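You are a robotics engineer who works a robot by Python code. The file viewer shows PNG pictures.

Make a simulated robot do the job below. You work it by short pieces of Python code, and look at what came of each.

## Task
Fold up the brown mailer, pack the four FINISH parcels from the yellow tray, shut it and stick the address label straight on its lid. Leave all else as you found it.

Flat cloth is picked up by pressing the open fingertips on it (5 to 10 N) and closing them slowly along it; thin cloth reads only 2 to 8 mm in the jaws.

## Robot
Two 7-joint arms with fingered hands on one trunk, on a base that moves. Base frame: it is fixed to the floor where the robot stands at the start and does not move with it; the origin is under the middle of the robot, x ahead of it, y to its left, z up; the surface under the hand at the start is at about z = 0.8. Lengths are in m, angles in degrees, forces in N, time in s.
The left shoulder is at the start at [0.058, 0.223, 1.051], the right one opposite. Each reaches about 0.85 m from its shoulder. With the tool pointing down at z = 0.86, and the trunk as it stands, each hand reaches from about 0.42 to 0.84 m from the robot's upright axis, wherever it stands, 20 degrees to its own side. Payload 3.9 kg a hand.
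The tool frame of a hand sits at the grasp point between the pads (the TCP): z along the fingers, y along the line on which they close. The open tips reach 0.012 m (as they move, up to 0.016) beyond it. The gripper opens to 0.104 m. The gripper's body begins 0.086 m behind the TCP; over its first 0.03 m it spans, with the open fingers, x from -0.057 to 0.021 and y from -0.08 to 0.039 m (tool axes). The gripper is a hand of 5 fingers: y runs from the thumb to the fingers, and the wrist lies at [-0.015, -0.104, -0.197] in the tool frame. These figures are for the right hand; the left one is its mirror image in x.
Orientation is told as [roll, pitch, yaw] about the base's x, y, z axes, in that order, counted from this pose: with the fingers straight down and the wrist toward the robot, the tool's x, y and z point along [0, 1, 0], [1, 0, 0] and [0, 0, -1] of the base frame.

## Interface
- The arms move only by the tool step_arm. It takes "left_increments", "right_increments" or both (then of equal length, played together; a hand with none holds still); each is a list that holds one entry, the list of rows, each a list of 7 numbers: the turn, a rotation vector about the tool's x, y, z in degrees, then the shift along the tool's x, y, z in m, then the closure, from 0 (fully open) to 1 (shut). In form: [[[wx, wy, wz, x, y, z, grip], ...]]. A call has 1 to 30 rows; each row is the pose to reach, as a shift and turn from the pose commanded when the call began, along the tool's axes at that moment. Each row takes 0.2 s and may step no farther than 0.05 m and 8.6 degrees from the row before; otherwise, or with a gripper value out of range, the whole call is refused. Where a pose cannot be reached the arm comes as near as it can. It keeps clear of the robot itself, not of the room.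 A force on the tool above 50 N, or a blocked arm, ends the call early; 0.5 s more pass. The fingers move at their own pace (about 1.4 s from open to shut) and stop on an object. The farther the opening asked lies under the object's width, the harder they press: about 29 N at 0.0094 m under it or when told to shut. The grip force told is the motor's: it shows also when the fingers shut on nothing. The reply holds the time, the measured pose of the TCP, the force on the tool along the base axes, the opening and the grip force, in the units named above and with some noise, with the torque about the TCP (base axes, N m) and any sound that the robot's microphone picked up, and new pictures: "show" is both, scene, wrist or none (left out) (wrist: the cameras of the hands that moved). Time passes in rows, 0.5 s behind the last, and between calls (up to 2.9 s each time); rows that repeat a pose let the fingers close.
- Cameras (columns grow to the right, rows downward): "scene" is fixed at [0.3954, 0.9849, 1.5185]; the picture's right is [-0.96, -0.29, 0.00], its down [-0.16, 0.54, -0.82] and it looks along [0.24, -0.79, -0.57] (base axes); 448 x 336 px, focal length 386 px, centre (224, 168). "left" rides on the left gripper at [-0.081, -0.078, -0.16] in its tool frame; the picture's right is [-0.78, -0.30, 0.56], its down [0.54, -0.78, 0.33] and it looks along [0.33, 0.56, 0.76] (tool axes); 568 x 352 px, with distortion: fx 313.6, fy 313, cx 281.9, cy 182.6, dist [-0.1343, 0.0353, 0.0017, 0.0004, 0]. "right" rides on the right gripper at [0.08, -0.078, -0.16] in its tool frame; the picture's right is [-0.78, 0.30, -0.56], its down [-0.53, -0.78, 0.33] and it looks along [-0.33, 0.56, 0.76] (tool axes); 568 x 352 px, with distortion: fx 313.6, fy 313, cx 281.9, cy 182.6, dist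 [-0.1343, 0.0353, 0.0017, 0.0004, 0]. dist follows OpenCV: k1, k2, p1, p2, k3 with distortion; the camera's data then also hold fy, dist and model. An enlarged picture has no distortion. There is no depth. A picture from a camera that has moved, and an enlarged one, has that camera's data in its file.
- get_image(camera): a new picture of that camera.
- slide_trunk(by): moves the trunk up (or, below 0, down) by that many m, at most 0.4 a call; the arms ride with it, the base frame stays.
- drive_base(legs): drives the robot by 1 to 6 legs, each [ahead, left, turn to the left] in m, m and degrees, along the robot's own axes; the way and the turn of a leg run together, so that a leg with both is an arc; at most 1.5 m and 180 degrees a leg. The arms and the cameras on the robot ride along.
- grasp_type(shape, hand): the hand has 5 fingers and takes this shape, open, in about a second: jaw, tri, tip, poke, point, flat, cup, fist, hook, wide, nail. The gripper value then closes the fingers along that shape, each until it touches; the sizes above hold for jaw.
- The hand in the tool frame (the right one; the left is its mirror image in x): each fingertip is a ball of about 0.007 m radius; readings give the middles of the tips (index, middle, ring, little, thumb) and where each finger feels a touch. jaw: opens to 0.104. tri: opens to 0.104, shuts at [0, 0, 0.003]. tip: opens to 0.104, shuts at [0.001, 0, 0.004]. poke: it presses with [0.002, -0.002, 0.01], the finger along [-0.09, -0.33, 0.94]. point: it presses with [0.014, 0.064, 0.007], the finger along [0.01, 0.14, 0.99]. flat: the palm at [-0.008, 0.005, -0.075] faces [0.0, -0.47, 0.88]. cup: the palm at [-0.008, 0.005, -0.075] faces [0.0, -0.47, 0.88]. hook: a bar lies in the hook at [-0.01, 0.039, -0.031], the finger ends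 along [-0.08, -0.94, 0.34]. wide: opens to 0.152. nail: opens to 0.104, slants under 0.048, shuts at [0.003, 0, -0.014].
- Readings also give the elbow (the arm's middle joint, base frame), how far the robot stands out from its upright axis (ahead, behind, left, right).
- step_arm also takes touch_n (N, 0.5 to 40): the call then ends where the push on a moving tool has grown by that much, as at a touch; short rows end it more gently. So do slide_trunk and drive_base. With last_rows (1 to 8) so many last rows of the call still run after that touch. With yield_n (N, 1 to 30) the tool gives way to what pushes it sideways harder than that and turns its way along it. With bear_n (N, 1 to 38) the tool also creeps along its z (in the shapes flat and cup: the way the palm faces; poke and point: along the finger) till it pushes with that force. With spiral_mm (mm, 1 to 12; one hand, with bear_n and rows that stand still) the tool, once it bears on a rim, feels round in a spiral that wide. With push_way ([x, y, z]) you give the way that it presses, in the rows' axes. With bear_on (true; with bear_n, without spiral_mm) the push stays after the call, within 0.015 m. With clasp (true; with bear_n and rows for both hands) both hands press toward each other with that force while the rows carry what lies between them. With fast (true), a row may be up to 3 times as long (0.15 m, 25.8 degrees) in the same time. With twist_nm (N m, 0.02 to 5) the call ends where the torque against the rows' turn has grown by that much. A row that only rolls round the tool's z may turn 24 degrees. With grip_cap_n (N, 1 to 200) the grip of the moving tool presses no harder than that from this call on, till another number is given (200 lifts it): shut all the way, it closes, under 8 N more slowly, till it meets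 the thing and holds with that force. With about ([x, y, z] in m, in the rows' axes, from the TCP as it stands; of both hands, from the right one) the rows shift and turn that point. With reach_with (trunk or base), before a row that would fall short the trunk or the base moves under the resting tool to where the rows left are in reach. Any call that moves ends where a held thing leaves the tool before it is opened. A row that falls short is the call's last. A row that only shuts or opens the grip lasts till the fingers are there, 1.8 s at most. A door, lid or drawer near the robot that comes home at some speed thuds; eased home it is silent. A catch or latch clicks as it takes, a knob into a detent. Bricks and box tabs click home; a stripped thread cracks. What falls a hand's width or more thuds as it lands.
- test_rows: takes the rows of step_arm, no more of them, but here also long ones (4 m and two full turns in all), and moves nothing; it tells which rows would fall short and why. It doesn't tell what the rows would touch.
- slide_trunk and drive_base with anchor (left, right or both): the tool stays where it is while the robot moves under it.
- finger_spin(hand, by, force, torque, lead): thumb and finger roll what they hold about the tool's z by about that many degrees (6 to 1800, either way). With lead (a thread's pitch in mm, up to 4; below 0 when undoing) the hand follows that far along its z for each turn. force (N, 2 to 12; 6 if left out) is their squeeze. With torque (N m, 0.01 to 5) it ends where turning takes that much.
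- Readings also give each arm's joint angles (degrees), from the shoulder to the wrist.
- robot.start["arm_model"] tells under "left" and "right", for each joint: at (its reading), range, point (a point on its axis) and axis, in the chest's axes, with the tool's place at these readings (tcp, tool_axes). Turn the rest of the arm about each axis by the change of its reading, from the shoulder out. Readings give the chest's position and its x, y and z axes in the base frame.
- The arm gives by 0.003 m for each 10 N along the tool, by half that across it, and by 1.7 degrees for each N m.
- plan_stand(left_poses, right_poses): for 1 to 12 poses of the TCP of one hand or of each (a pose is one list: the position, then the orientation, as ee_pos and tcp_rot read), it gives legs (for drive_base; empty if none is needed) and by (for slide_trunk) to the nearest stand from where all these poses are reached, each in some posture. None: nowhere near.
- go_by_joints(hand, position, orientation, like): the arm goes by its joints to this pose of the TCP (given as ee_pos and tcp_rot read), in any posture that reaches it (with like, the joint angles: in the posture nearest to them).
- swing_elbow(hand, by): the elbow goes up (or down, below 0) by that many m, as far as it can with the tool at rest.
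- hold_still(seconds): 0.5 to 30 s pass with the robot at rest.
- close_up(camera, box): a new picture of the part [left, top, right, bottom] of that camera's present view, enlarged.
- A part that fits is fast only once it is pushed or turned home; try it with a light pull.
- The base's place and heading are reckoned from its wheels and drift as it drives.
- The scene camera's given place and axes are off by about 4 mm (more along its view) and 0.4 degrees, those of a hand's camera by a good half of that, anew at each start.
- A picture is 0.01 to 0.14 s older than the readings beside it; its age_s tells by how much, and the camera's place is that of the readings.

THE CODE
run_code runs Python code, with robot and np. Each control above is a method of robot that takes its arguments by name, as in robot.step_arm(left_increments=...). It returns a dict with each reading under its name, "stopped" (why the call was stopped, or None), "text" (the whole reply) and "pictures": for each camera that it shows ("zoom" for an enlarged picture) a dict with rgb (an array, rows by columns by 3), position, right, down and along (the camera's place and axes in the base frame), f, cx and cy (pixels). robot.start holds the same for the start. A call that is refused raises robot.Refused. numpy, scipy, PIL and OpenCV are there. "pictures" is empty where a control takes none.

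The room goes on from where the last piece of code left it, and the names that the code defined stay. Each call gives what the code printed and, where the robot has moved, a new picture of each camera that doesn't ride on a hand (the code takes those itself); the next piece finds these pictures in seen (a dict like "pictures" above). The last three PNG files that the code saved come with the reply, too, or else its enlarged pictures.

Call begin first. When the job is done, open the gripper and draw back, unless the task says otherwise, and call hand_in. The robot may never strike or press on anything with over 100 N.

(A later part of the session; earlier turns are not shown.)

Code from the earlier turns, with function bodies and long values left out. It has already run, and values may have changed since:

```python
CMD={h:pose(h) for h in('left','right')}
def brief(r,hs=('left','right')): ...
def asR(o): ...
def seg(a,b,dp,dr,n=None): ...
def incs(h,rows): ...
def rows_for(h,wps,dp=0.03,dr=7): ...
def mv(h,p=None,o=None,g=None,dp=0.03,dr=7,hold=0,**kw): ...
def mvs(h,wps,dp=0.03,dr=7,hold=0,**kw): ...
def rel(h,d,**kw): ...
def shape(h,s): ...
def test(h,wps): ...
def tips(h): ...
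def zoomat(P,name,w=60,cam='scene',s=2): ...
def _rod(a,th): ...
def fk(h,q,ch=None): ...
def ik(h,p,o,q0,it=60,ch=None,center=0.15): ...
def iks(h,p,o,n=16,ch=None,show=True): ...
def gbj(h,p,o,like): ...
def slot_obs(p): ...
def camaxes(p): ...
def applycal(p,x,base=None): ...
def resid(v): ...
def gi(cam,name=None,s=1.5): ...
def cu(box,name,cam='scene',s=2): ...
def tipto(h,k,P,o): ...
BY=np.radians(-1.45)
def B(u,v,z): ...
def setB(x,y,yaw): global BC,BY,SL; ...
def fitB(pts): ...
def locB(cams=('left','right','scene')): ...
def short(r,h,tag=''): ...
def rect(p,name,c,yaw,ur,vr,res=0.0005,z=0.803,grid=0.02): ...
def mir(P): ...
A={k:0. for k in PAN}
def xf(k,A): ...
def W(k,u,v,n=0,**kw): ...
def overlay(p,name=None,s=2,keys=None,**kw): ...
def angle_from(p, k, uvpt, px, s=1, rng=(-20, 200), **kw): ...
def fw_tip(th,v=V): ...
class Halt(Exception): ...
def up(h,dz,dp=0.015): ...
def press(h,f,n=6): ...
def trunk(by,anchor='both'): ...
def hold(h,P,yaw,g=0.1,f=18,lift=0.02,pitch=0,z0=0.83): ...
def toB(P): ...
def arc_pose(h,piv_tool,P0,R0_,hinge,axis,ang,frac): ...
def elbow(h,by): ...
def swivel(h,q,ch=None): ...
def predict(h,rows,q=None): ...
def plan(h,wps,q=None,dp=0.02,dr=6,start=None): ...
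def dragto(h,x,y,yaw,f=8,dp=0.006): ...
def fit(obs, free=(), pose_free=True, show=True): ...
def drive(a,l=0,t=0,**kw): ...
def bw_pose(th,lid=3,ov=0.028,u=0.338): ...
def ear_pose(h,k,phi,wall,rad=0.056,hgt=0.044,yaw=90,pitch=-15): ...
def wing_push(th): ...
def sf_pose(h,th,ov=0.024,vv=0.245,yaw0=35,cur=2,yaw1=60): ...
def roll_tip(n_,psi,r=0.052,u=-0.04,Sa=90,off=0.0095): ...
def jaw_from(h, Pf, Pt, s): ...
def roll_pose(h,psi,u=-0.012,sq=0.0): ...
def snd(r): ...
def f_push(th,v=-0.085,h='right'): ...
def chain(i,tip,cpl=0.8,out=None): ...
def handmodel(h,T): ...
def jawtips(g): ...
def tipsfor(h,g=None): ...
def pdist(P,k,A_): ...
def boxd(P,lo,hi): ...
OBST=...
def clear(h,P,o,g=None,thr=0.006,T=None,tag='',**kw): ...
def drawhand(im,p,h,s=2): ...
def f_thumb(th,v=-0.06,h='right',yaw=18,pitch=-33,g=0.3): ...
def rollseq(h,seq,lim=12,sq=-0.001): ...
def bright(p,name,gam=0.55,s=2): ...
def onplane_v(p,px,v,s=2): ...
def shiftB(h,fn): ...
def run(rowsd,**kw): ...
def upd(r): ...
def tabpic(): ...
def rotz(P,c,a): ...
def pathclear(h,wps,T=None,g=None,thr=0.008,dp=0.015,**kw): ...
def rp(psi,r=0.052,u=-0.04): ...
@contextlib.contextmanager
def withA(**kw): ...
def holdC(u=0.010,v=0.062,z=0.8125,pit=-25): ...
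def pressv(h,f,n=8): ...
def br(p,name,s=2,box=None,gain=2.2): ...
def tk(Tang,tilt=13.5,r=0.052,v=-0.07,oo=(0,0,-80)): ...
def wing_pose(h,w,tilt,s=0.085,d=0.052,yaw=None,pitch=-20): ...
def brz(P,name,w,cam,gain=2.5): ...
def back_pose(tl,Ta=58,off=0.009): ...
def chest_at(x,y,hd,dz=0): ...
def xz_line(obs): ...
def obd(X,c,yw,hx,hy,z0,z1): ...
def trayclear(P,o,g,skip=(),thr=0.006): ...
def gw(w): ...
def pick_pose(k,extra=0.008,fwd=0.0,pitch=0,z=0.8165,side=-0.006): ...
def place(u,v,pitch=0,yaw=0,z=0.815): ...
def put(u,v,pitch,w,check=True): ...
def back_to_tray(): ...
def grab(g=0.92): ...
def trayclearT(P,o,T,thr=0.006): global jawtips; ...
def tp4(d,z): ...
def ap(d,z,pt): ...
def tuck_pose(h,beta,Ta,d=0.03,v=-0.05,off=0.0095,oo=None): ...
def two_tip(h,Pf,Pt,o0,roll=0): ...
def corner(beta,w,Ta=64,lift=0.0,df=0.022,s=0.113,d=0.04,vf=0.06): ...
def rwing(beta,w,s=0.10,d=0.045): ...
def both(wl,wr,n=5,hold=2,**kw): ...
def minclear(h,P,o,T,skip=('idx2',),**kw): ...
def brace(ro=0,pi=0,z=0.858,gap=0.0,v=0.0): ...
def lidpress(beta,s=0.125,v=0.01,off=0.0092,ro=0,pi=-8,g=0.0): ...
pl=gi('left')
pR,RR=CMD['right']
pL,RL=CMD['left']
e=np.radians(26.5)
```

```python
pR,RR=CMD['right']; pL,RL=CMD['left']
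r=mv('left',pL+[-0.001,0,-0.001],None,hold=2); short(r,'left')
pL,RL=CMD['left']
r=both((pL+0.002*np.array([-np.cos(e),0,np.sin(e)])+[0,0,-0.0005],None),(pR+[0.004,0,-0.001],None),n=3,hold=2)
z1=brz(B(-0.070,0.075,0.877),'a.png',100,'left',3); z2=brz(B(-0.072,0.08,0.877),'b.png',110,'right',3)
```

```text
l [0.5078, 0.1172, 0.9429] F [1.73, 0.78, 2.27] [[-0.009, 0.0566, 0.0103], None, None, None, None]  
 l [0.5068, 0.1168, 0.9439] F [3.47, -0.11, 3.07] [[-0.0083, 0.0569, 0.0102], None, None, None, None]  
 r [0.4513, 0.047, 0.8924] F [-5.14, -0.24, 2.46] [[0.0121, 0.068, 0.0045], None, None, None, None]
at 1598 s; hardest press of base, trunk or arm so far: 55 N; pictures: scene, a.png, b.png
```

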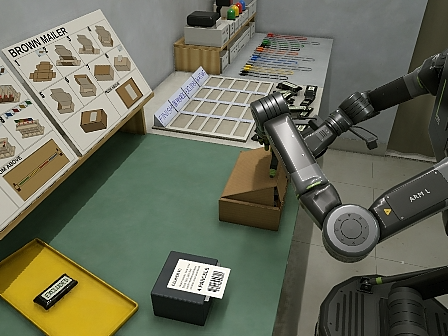

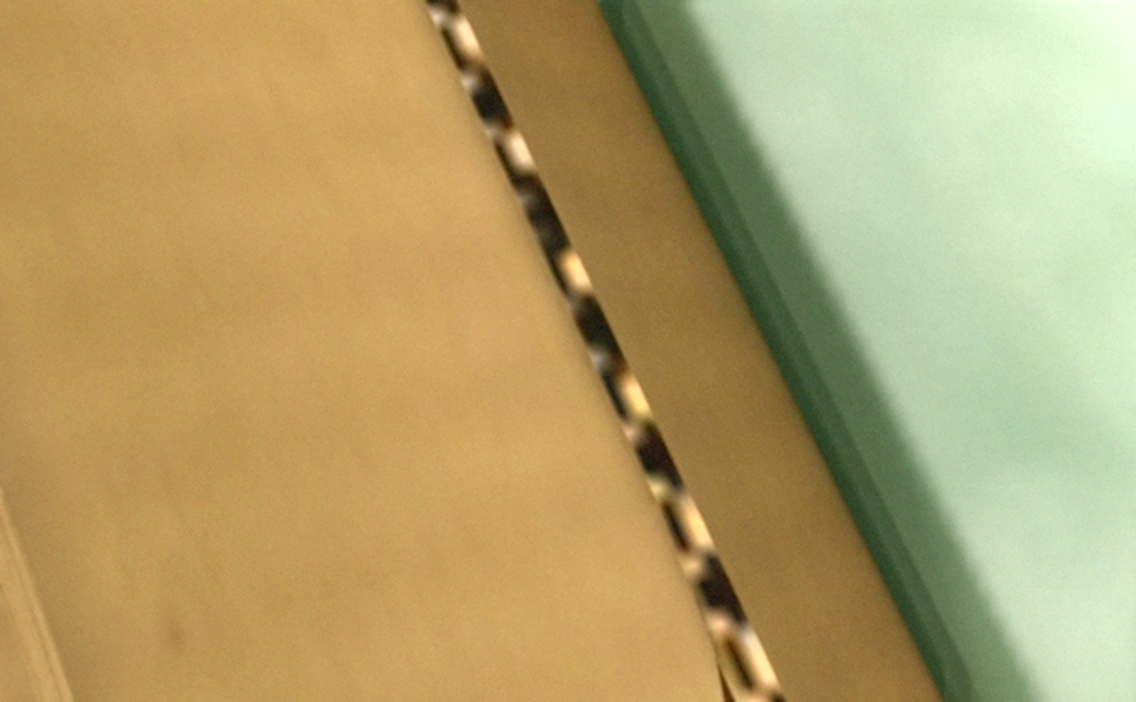

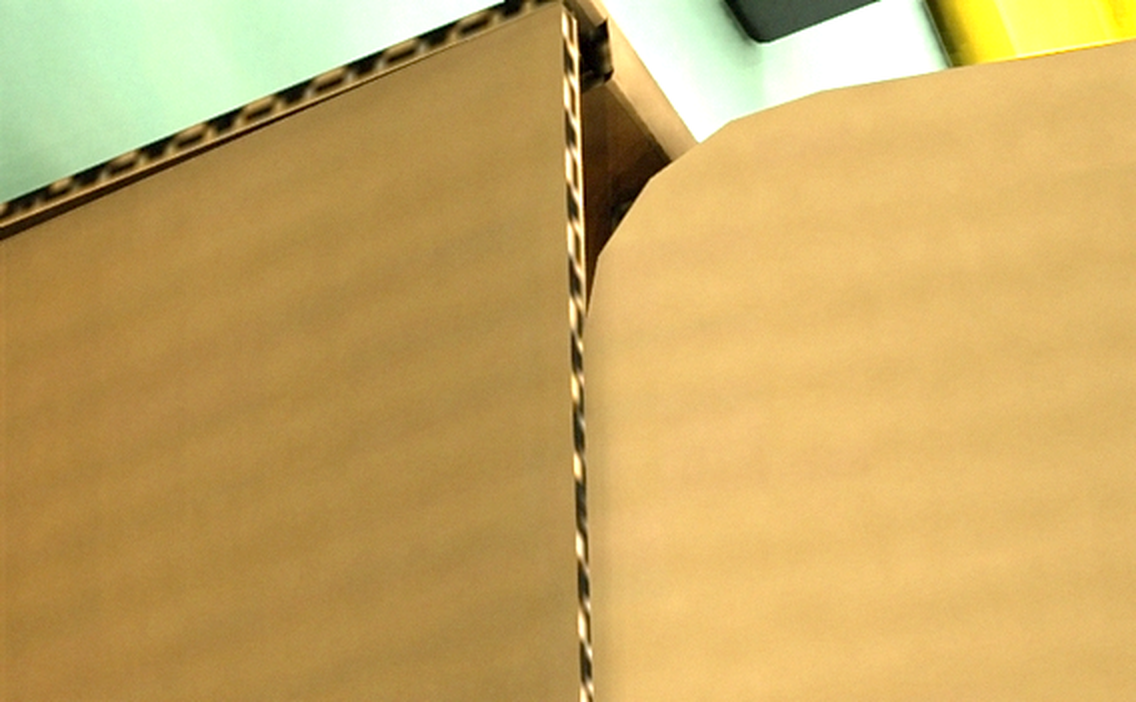

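```python
for i in range(3):
    pL,RL=CMD['left']
    r=mv('left',pL+0.002*np.array([-np.sin(e),0,-np.cos(e)]),None,hold=2); short(r,'left'); short(r,'right')
    if r['left_mean force'][2]>7: break
z1=brz(B(-0.070,0.075,0.877),'a.png',100,'left',3); z2=brz(B(-0.072,0.08,0.877),'b.png',110,'right',3)
```

```text
l [0.5059, 0.1161, 0.944] F [5.31, 1.02, 5.93] [[-0.0094, 0.0571, 0.0111], None, None, None, [-0.0032, -0.0598, 0.0074]]  
 r [0.451, 0.0468, 0.8921] F [-5.55, -0.95, 1.91] [[0.0102, 0.0686, 0.0053], None, None, None, None]  
 l [0.5055, 0.1158, 0.9439] F [6.06, -0.21, 8.82] [[-0.0096, 0.0561, 0.0102], None, None, None, [-0.0025, -0.0636, 0.0065]]  
 r [0.4523, 0.0462, 0.8935] F [-5.5, -0.32, 1.59] [[0.0098, 0.069, 0.0053], None, None, None, None]
at 1601 s; hardest press of base, trunk or arm so far: 55 N; pictures: scene, a.png, b.png
```

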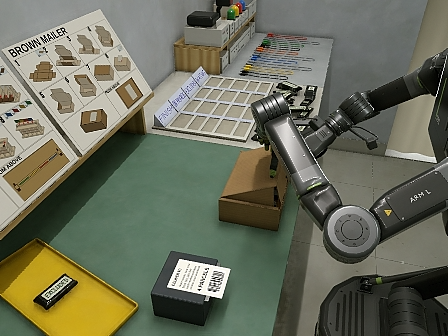

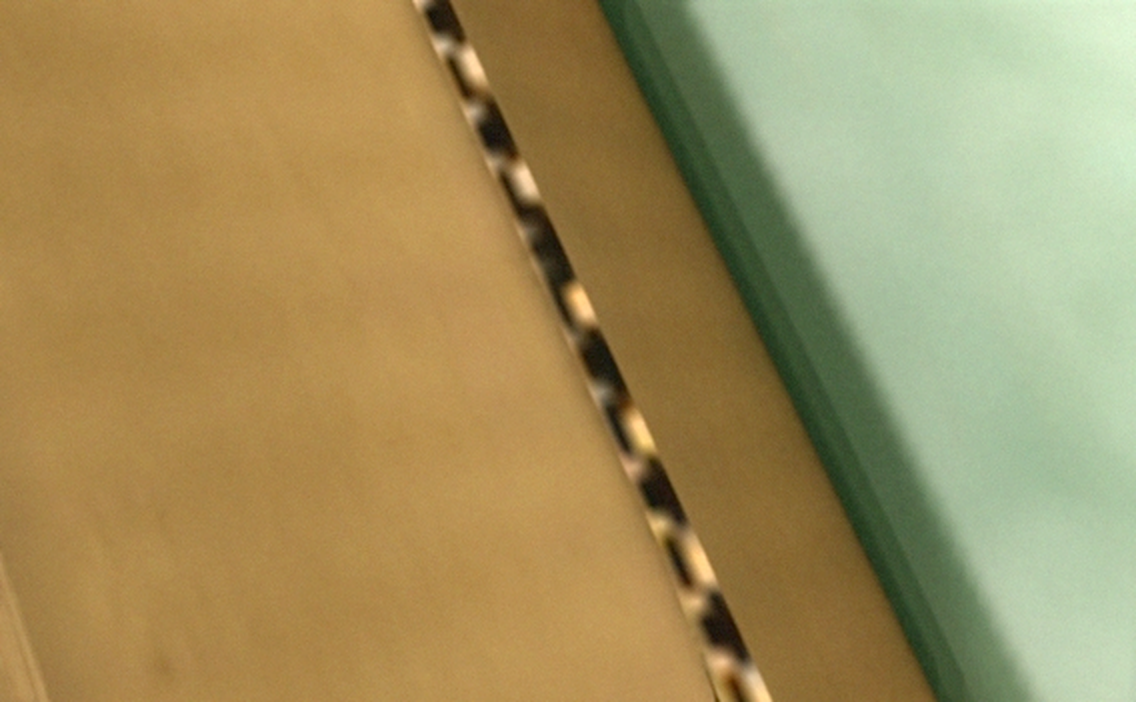

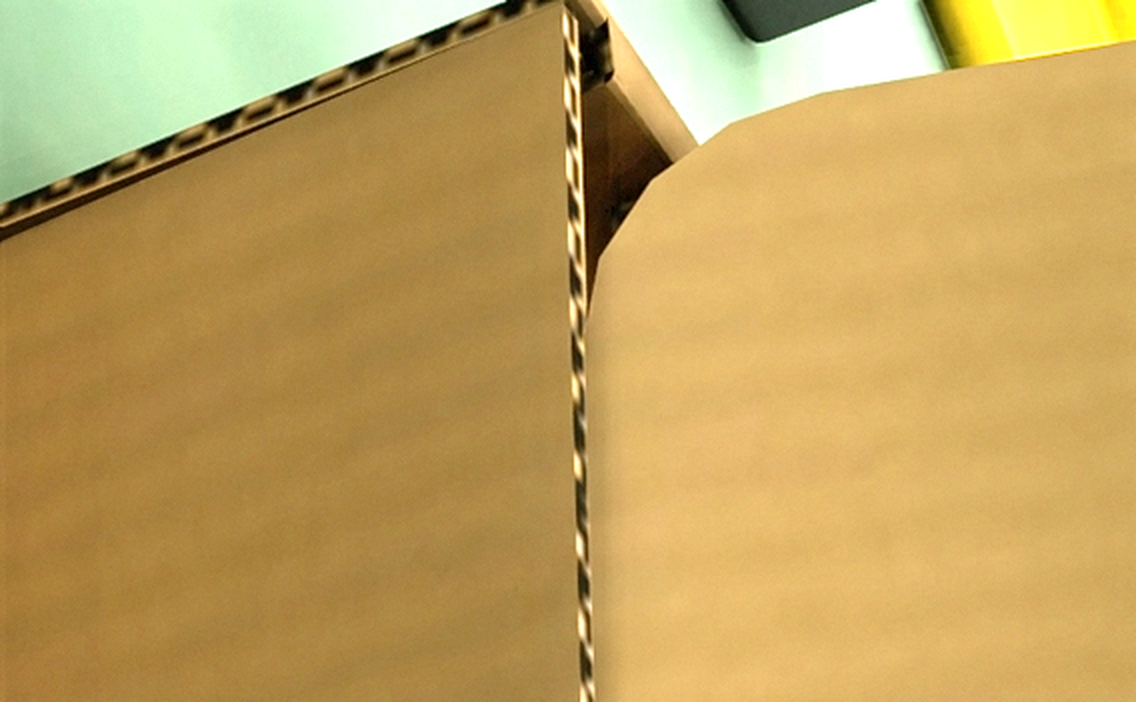

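```python
for i in range(5):
    pR,RR=CMD['right']
    r=mv('right',pR+[0.001,0,0],None,hold=2); short(r,'right'); short(r,'left')
    if r['left_wrist_force'][2]<4.5 or r['right_mean force'][0]<-11: break
z1=brz(B(-0.070,0.075,0.877),'a.png',100,'left',3); z2=brz(B(-0.072,-0.08,0.877),'b.png',110,'right',3)
```

```text
r [0.4528, 0.0457, 0.8935] F [-6.26, -1.19, 2.04] [[0.011, 0.068, 0.0053], None, None, None, None]  
 l [0.5053, 0.1174, 0.9437] F [7.29, 0.77, 10.12] [[-0.0101, 0.0568, 0.0102], None, None, None, [-0.0045, -0.0636, 0.008]]  
 r [0.4537, 0.047, 0.8915] F [-8.38, -1.84, 2.34] [[0.0107, 0.0683, 0.0054], None, None, None, None]  
 l [0.5052, 0.1174, 0.9437] F [7.52, 2.0, 9.72] [[-0.0097, 0.0576, 0.0106], None, None, None, [-0.0043, -0.0631, 0.0074]]  
 r [0.4524, 0.046, 0.8935] F [-9.31, -1.87, 2.39] [[0.0101, 0.0683, 0.0045], None, None, None, None]  
 l [0.5053, 0.1169, 0.9444] F [7.08, 1.28, 9.75] [[-0.0105, 0.0569, 0.0099], None, None, None, [-0.0037, -0.0647, 0.008]]  
 r [0.4529, 0.0462, 0.8933] F [-10.24, -1.97, 2.17] [[0.0104, 0.0689, 0.0053], None, None, None, None]  
 l [0.5053, 0.1169, 0.9444] F [7.77, 0.87, 9.92] [[-0.0106, 0.0571, 0.0094], None, None, None, [-0.0037, -0.0633, 0.0078]]  
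 r [0.4538, 0.0462, 0.8935] F [-10.45, -1.93, 1.99] [[0.0112, 0.069, 0.0046], None, None, None, None]  
 l [0.5052, 0.1169, 0.9446] F [7.58, 0.55, 10.43] [[-0.0099, 0.0571, 0.0104], None, None, None, [-0.0038, -0.0625, 0.0074]]
at 1610 s; hardest press of base, trunk or arm so far: 55 N; pictures: scene, a.png, b.png
```

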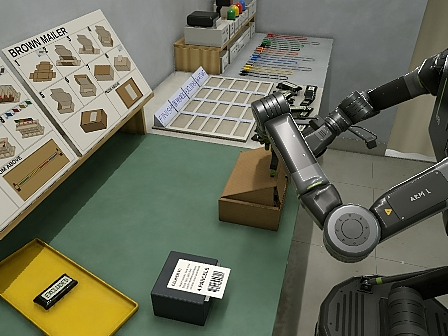

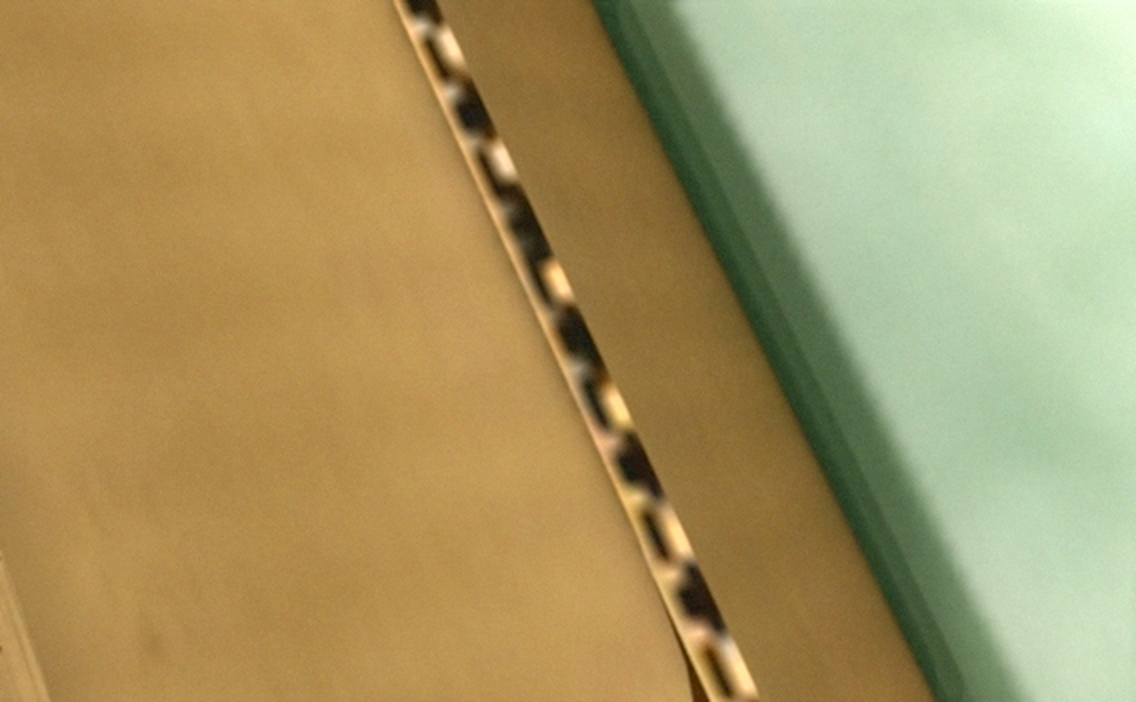

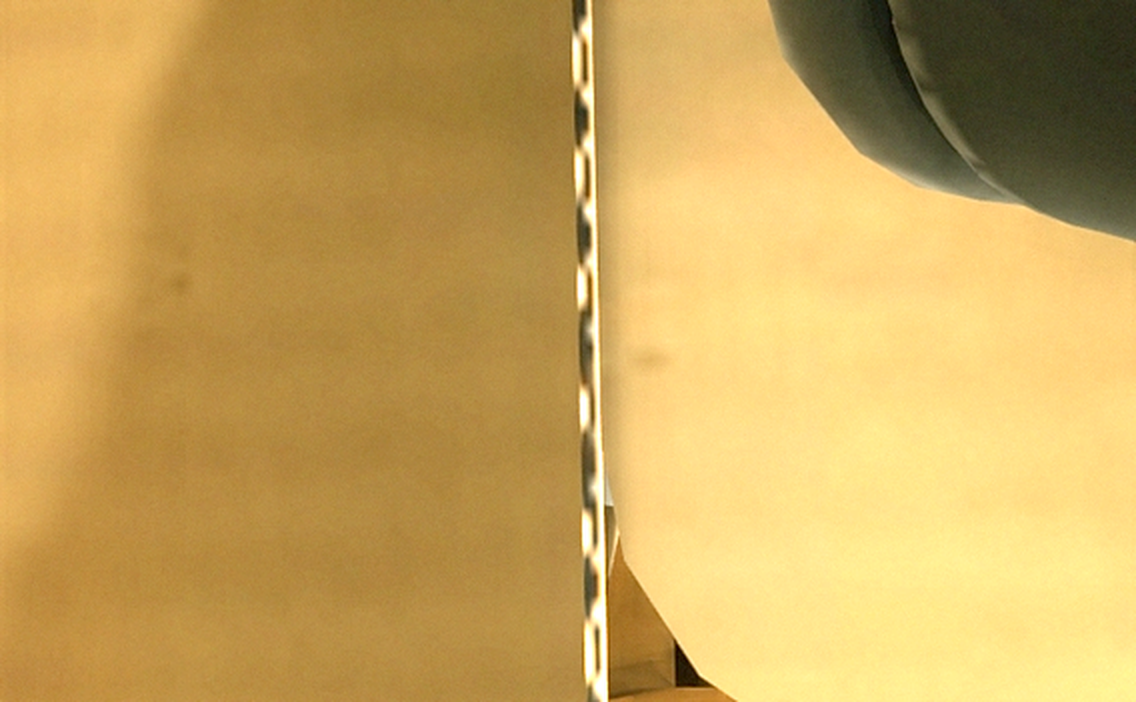

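```python
for i in range(2):
    pL,RL=CMD['left']
    r=mv('left',pL+0.0015*np.array([np.sin(e),0,np.cos(e)]),None,hold=2); short(r,'left'); short(r,'right')
print(tips('right')[0],CMD['right'][0],CMD['left'][0])
z1=brz(B(-0.070,0.075,0.877),'a.png',100,'left',3); z2=brz(B(-0.072,-0.08,0.877),'b.png',110,'right',3); z=zoomat(B(-0.05,0.1,0.89),None,75,'scene'); br(z,'c.png',2,gain=2)
```

```text
l [0.5059, 0.1176, 0.9442] F [6.2, 0.76, 9.22] [[-0.0102, 0.0564, 0.0097], None, None, None, [-0.0032, -0.0628, 0.0084]]  
 r [0.4546, 0.0466, 0.8921] F [-8.79, -0.48, 1.16] [[0.0094, 0.0692, 0.0036], None, None, None, None]  
 l [0.5057, 0.1165, 0.9411] F [0.86, 0.3, 1.17] [None, None, None, None, [-0.0059, -0.0606, 0.0089]]  
 r [0.4589, 0.0448, 0.8922] F [-1.58, -0.49, -0.19] [[0.006, 0.0703, 0.0053], None, None, None, None]  
[0.4781 0.1064 0.8985] [0.45924255 0.04349077 0.89105476] [0.50568597 0.11602514 0.94158374]
at 1615 s; hardest press of base, trunk or arm so far: 55 N; pictures: scene, a.png, b.png, c.png
```

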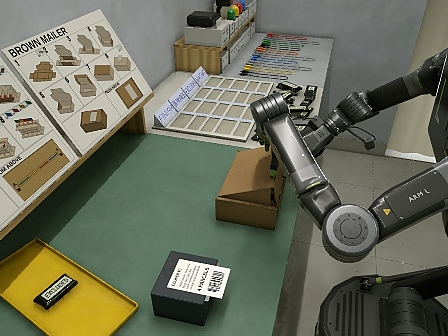

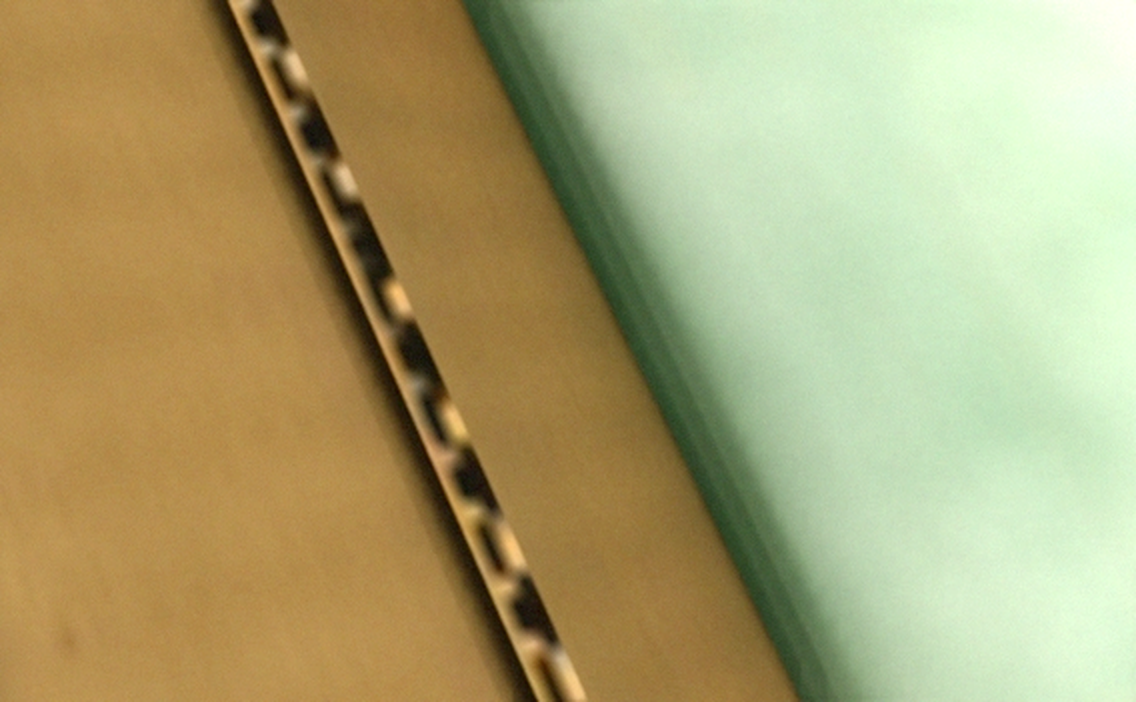

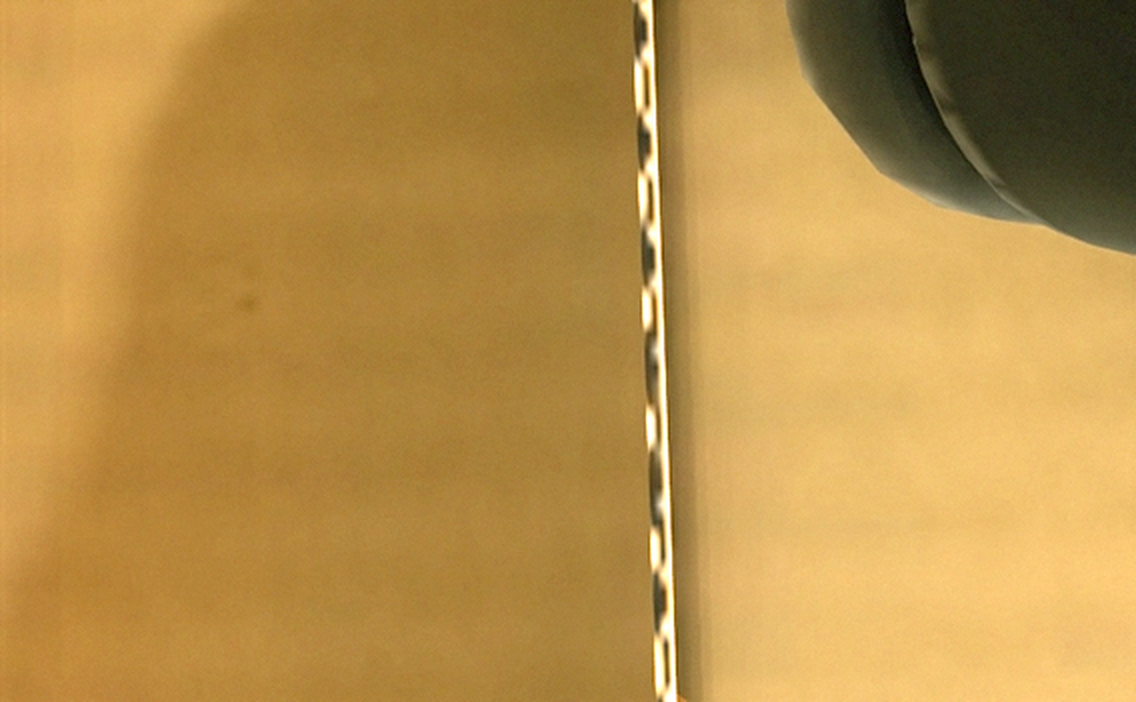

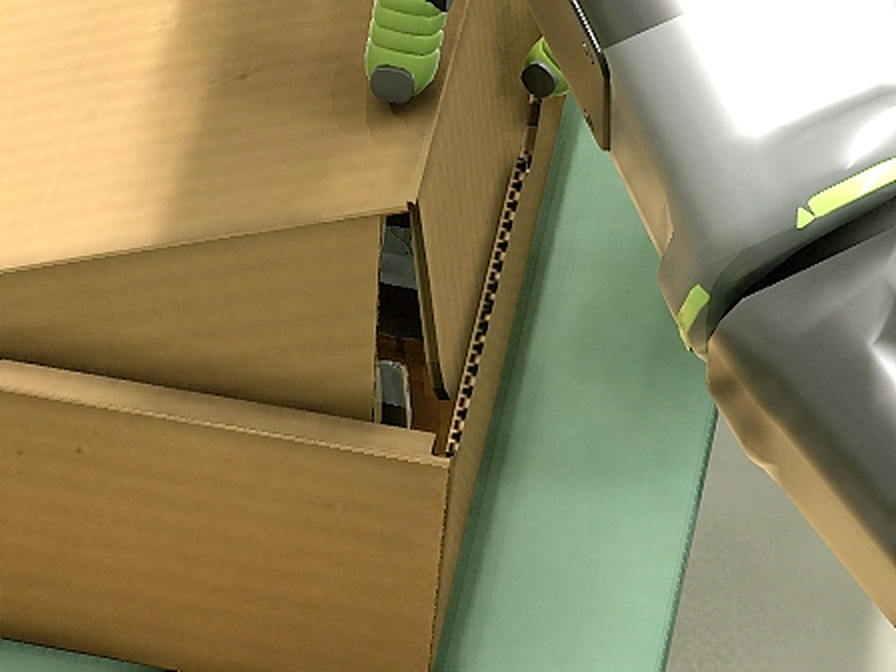

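```python
pL,RL=CMD['left']; pR,RR=CMD['right']
r=both((pL+[0.002,0,-0.008],None),(pR+[-0.008,0,0.0],None),n=3,hold=1)
r=mv('right',pR+[-0.03,0,0.02],None,dp=0.008,hold=1); short(r,'right'); short(r,'left')
pr=gi('right'); br(pr,'c.png',2,gain=1.8); pl=gi('left'); br(pl,'b.png',2,gain=1.5)
```

```text
l [0.508, 0.1178, 0.9343] F [0.1, -0.3, 2.5] [[-0.008, 0.0594, 0.0084], None, None, None, [-0.0034, -0.0593, 0.0077]]  
 r [0.4504, 0.0445, 0.8915] F [0.4, -0.4, 0.0] None  
 r [0.4293, 0.0463, 0.9109] F [-0.1, -0.7, 0.5] None  
 l [0.508, 0.1183, 0.9335] F [1.2, -0.2, 1.5] [[-0.0088, 0.0601, 0.0079], None, None, None, [-0.0028, -0.0603, 0.0079]]
at 1617 s; hardest press of base, trunk or arm so far: 55 N; pictures: scene, c.png, b.png
```

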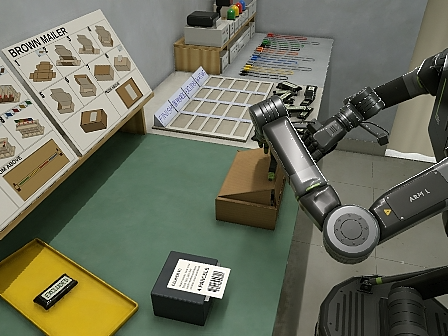

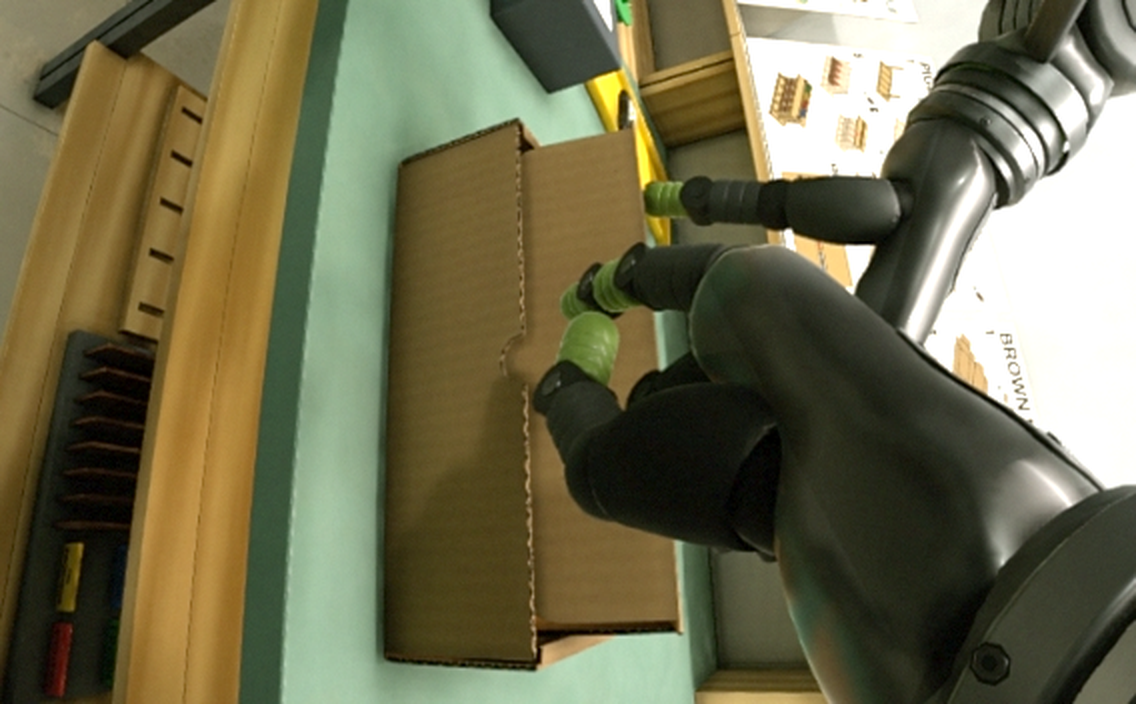

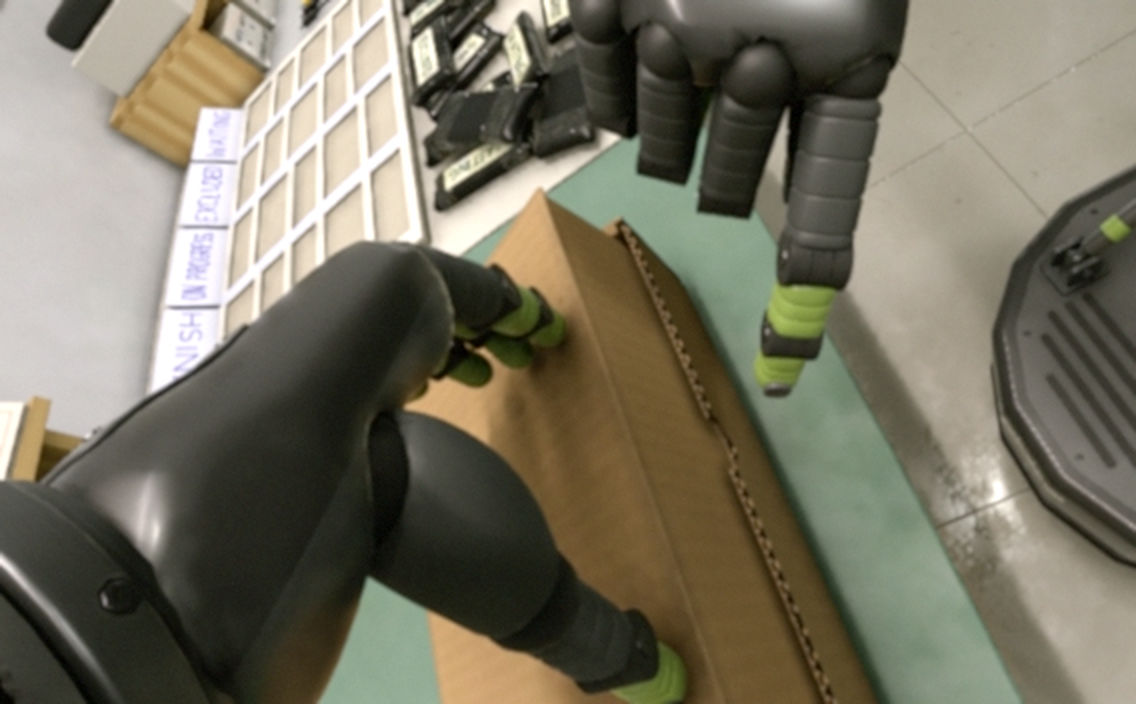

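```python
A.update(lid=71,T=100)
oR=[(pr,2,'base',(-0.080,-0.1245,-0.001),(385,659)),(pr,2,'F',(-0.152,-0.122,-0.0015),(535,669)),(pr,2,'F',(-0.152,0.122,-0.0015),(517,119)),(pr,2,'base',(-0.080,0.1245,-0.001),(399,164)),
(pr,2,'lid',(0.306,0.1115),(634,124)),(pr,2,'lid',(0.306,-0.1115),(682,632))]
fit(oR,('lid',)); yb=np.degrees(BY)
R_,t_=xf('lid',A); print((tips('left')-t_)@R_-[0.153,0,0])
b0=A['lid']-1
loc=R_.T@(CMD['left'][0]-t_); RL=CMD['left'][1]
def lp(b): 
    R2,t2=xf('lid',{**A,'lid':b+1}); return R2@loc+t2
for b in (75,80,84,87):
    r=mv('left',lp(b),None,dp=0.004,hold=2); short(r,'left',b)
    if r['left_mean force'][2]>8: break
A['lid']=b+1
pr=gi('right'); br(pr,'c.png',2,gain=1.8); z=zoomat(B(0,0.05,0.87),None,110,'scene'); br(z,'a.png',2,gain=1.6)
```

```text
fit B [0.5593 0.106 ] 1.06 {'lid': np.float64(70.8)} res mm [1.5 1.9 1.5 1.8 1.5 0.9]
[[ 0.14441781 -0.0450178  -0.00602267]
 [ 0.12908516 -0.04550489 -0.00922461]
 [ 0.11429564 -0.04562353 -0.0188343 ]
 [ 0.10760561 -0.04068931 -0.0422974 ]
 [ 0.14449165  0.07519677 -0.00716783]]
75 l [0.5019, 0.1163, 0.9225] F [0.94, -0.51, 1.92] [[-0.0095, 0.0546, 0.0111], None, None, None, None]  
80 l [0.5, 0.1172, 0.9093] F [0.44, -0.04, 1.15] [[-0.0079, 0.0526, 0.0113], None, None, None, None]  
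84 l [0.4962, 0.1167, 0.8997] F [0.94, 0.21, 2.01] [[-0.0082, 0.0528, 0.0108], None, None, None, None]  
87 l [0.4963, 0.1164, 0.8926] F [0.54, 0.48, 1.93] [None, [0.0075, 0.0622, 0.0116], None, None, None]
at 1623 s; hardest press of base, trunk or arm so far: 55 N; pictures: scene, c.png, a.png
```

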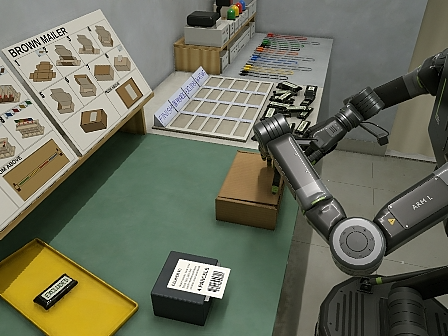

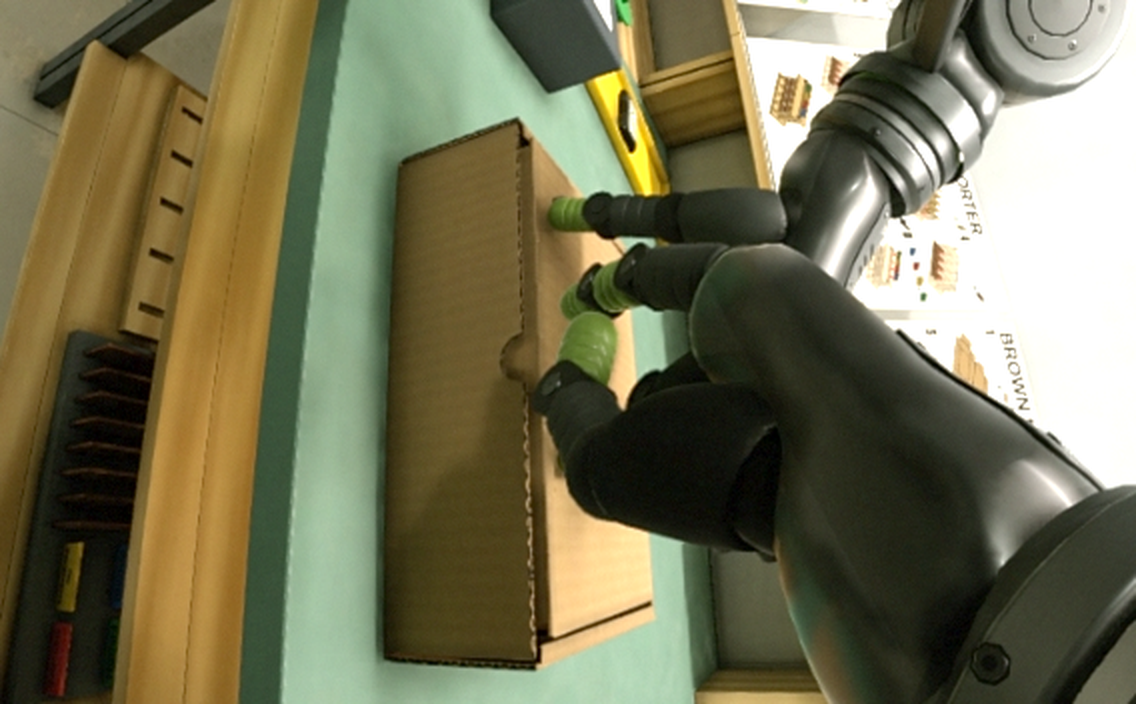

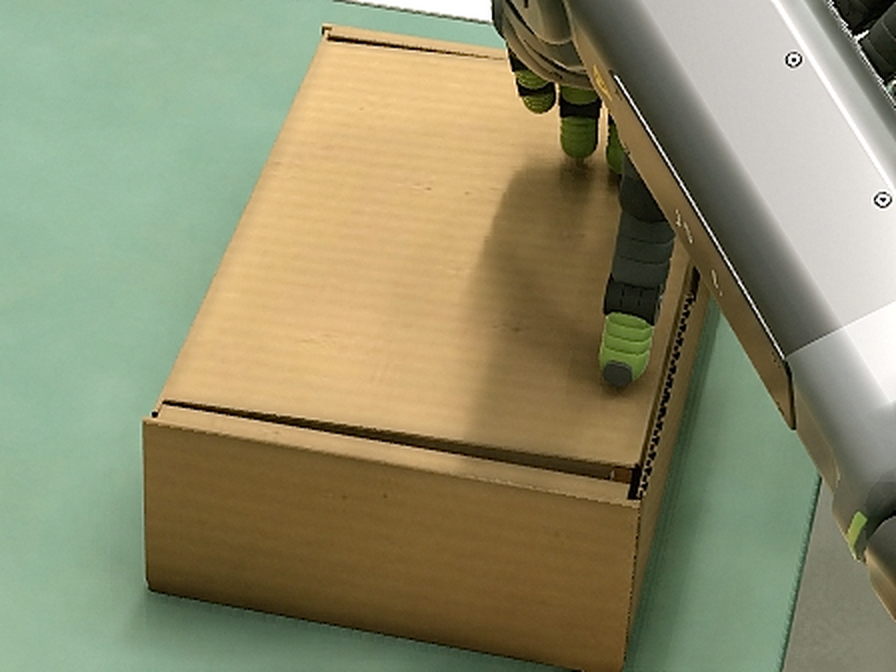

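```python
for i in range(8):
    pL,RL=CMD['left']
    r=mv('left',pL+[0,0,-0.002],None,hold=2); short(r,'left'); 
    if r.get('heard'): print(r['heard'])
    if r['left_mean force'][2]>6: break
print(tips('left').round(4)); print(r['text'][-400:])
z=zoomat(B(0,0.05,0.87),None,110,'scene'); br(z,'a.png',2,gain=1.6)
```

```text
l [0.4962, 0.1165, 0.8905] F [0.4, -0.13, 1.99] [None, [0.0067, 0.0625, 0.0111], None, None, None]  
 l [0.4965, 0.1179, 0.8882] F [0.25, -0.74, 1.88] [None, [0.0066, 0.0614, 0.0108], None, None, None]  
 l [0.4969, 0.1165, 0.8863] F [0.42, -0.32, 1.71] [None, [0.0108, 0.0623, 0.0114], None, None, None]  
 l [0.4964, 0.1171, 0.8826] F [0.15, -0.24, 1.73] [None, [0.0153, 0.0607, 0.0105], None, None, None]  
 l [0.4965, 0.1175, 0.8825] F [-0.38, 0.79, 3.72] [None, [0.0142, 0.0618, 0.0125], None, None, None]  
 l [0.497, 0.1164, 0.8837] F [-0.95, 1.71, 5.36] [None, [0.0138, 0.0616, 0.011], None, None, None]  
 l [0.4964, 0.1161, 0.8822] F [-1.18, 3.02, 8.19] [None, [0.0136, 0.0607, 0.0107], None, None, None]  
[[0.4939 0.0576 0.8808]
 [0.5119 0.0575 0.8794]
 [0.5282 0.0578 0.8825]
 [0.5423 0.0634 0.9023]
 [0.4933 0.1743 0.8786]]
0.31, 0.9357]
left joints allow a turn about the tool's z of: [150.0, -120.0]
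trunk travel left (down, up): [-0.261, 0.13]
robot x, y, heading: [0.04, 0.0402, -1.0]
stands out: [0.522, 0.388, 0.477, 0.417]
chest position: [0.0252, 0.0388, 1.145]
chest axes: [[0.998, -0.0143, -0.0623], [0.0143, 0.9999, -0.0009], [0.0623, 0.0, 0.9981]]
hardest press of base, trunk or arm so far: 55 N
stops so far: 1
at 1629 s; hardest press of base, trunk or arm so far: 55 N; pictures: scene, a.png
```

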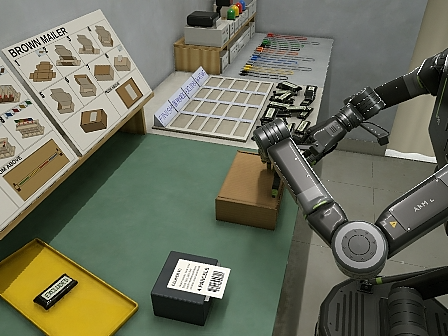

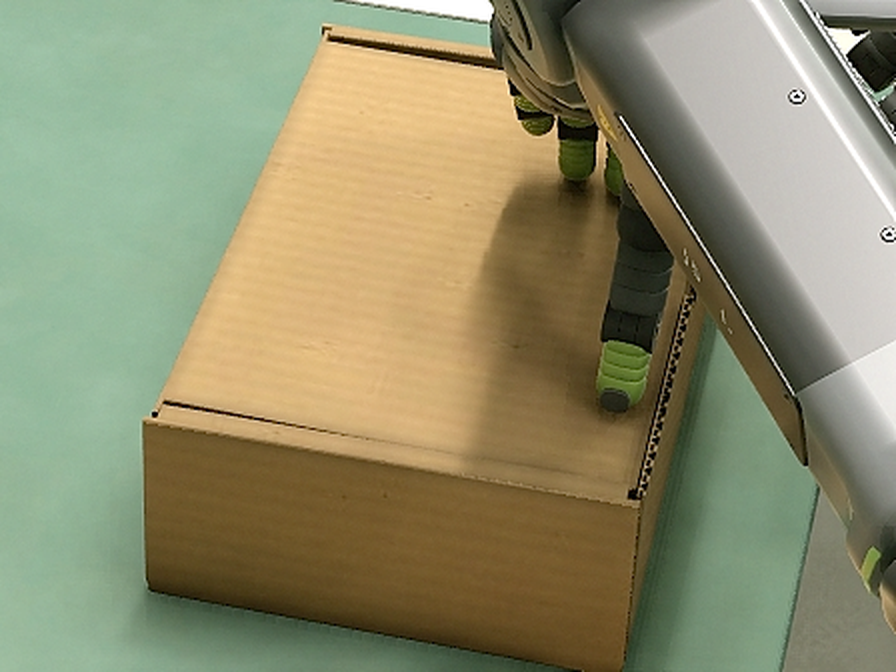

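```python
pL,RL=CMD['left']
r=mv('left',pL+[0,0,0.002],None,hold=2); short(r,'left')
r=upd(robot.hold_still(seconds=10)); short(r,'left')
for i in range(6):
    pL,RL=CMD['left']
    r=mv('left',pL+[0,0,0.002],None,hold=2); short(r,'left')
r=mv('left',CMD['left'][0]+[0,0,0.05],None,dp=0.01,hold=2); short(r,'left')
z=zoomat(B(0,0.05,0.87),None,110,'scene'); br(z,'a.png',2,gain=1.6)
pr=gi('right'); br(pr,'c.png',2,gain=1.8)
```

```text
l [0.4962, 0.1166, 0.8824] F [-0.42, 2.16, 6.23] [None, [0.014, 0.0618, 0.011], None, None, None]  
 l [0.4963, 0.1158, 0.8827] F [-0.43, 1.74, 6.21] [None, [0.0141, 0.0626, 0.011], None, None, None]  
 l [0.4951, 0.1177, 0.8829] F [-0.25, 0.15, 2.97] [None, [0.0148, 0.0619, 0.0114], None, None, None]  
 l [0.4954, 0.1179, 0.884] F [0.63, -0.61, 1.37] [None, [0.0146, 0.0613, 0.0125], None, None, None]  
 l [0.4957, 0.1177, 0.885] F [-0.24, -0.18, 0.08] None  
 l [0.4968, 0.1159, 0.8872] F [-0.28, -0.3, 0.2] None  
 l [0.4962, 0.1151, 0.8909] F [-0.02, 0.06, -0.15] None  
 l [0.4978, 0.1164, 0.893] F [0.17, -0.22, 0.29] None  
 l [0.4946, 0.1147, 0.9423] F [0.05, -0.15, 0.16] None
at 1645 s; hardest press of base, trunk or arm so far: 55 N; pictures: scene, a.png, c.png
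```

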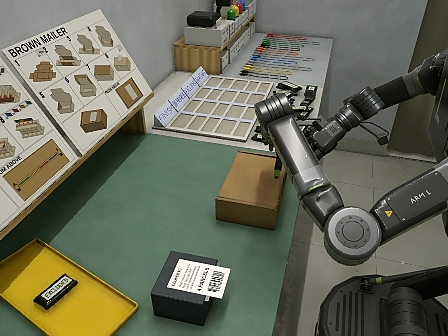

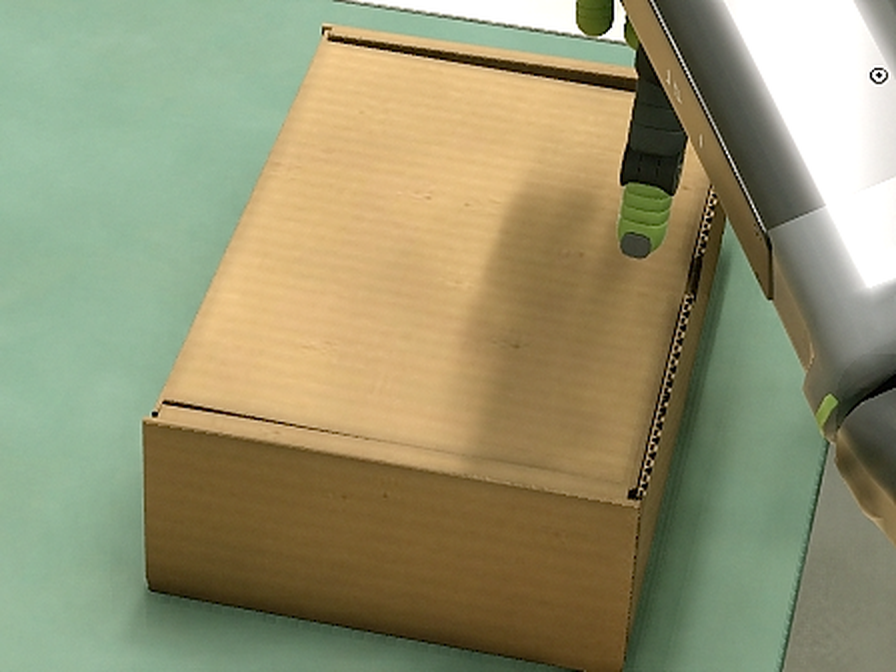

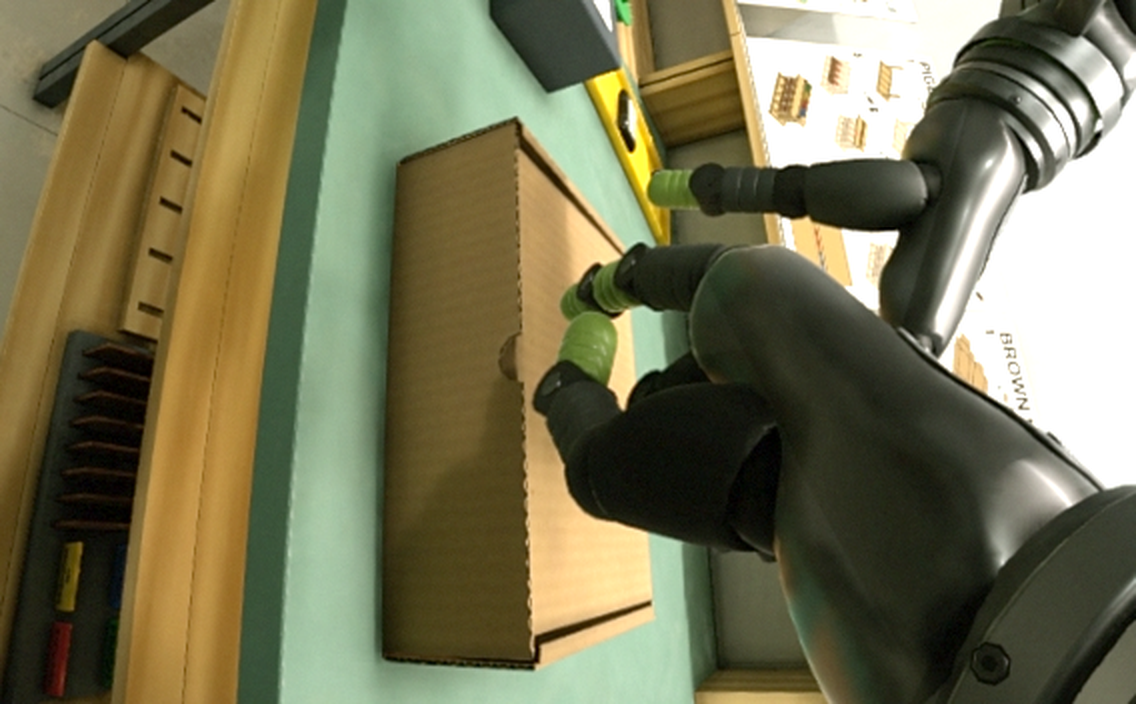

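```python
A.update(lid=92.5,T=88,wL=90,wR=90)
cu([140,240,240,335],'a.png','scene',2); cu([0,10,170,210],'b.png','scene',2)
print(OBST)
```

```text
{'table': ([0.425, -2, 0.76], [1.3, 2, 0.8]), 'parcels': ([0.44, -0.7, 0.8], [0.64, -0.13, 0.85]), 'disp': ([0.565, 0.435, 0.8], [0.7, 0.555, 0.88]), 'label': ([0.53, 0.45, 0.87], [0.6, 0.54, 0.885]), 'posts': ([0.57, 0.74, 0.8], [0.82, 1.1, 0.94]), 'shelf': ([0.979, -0.13, 0.951], [1.3, 1.2, 0.98]), 'board': ([0.985, -0.13, 0.97], [1.3, 1.2, 1.25])}
at 1645 s; hardest press of base, trunk or arm so far: 55 N; pictures: a.png, b.png
```

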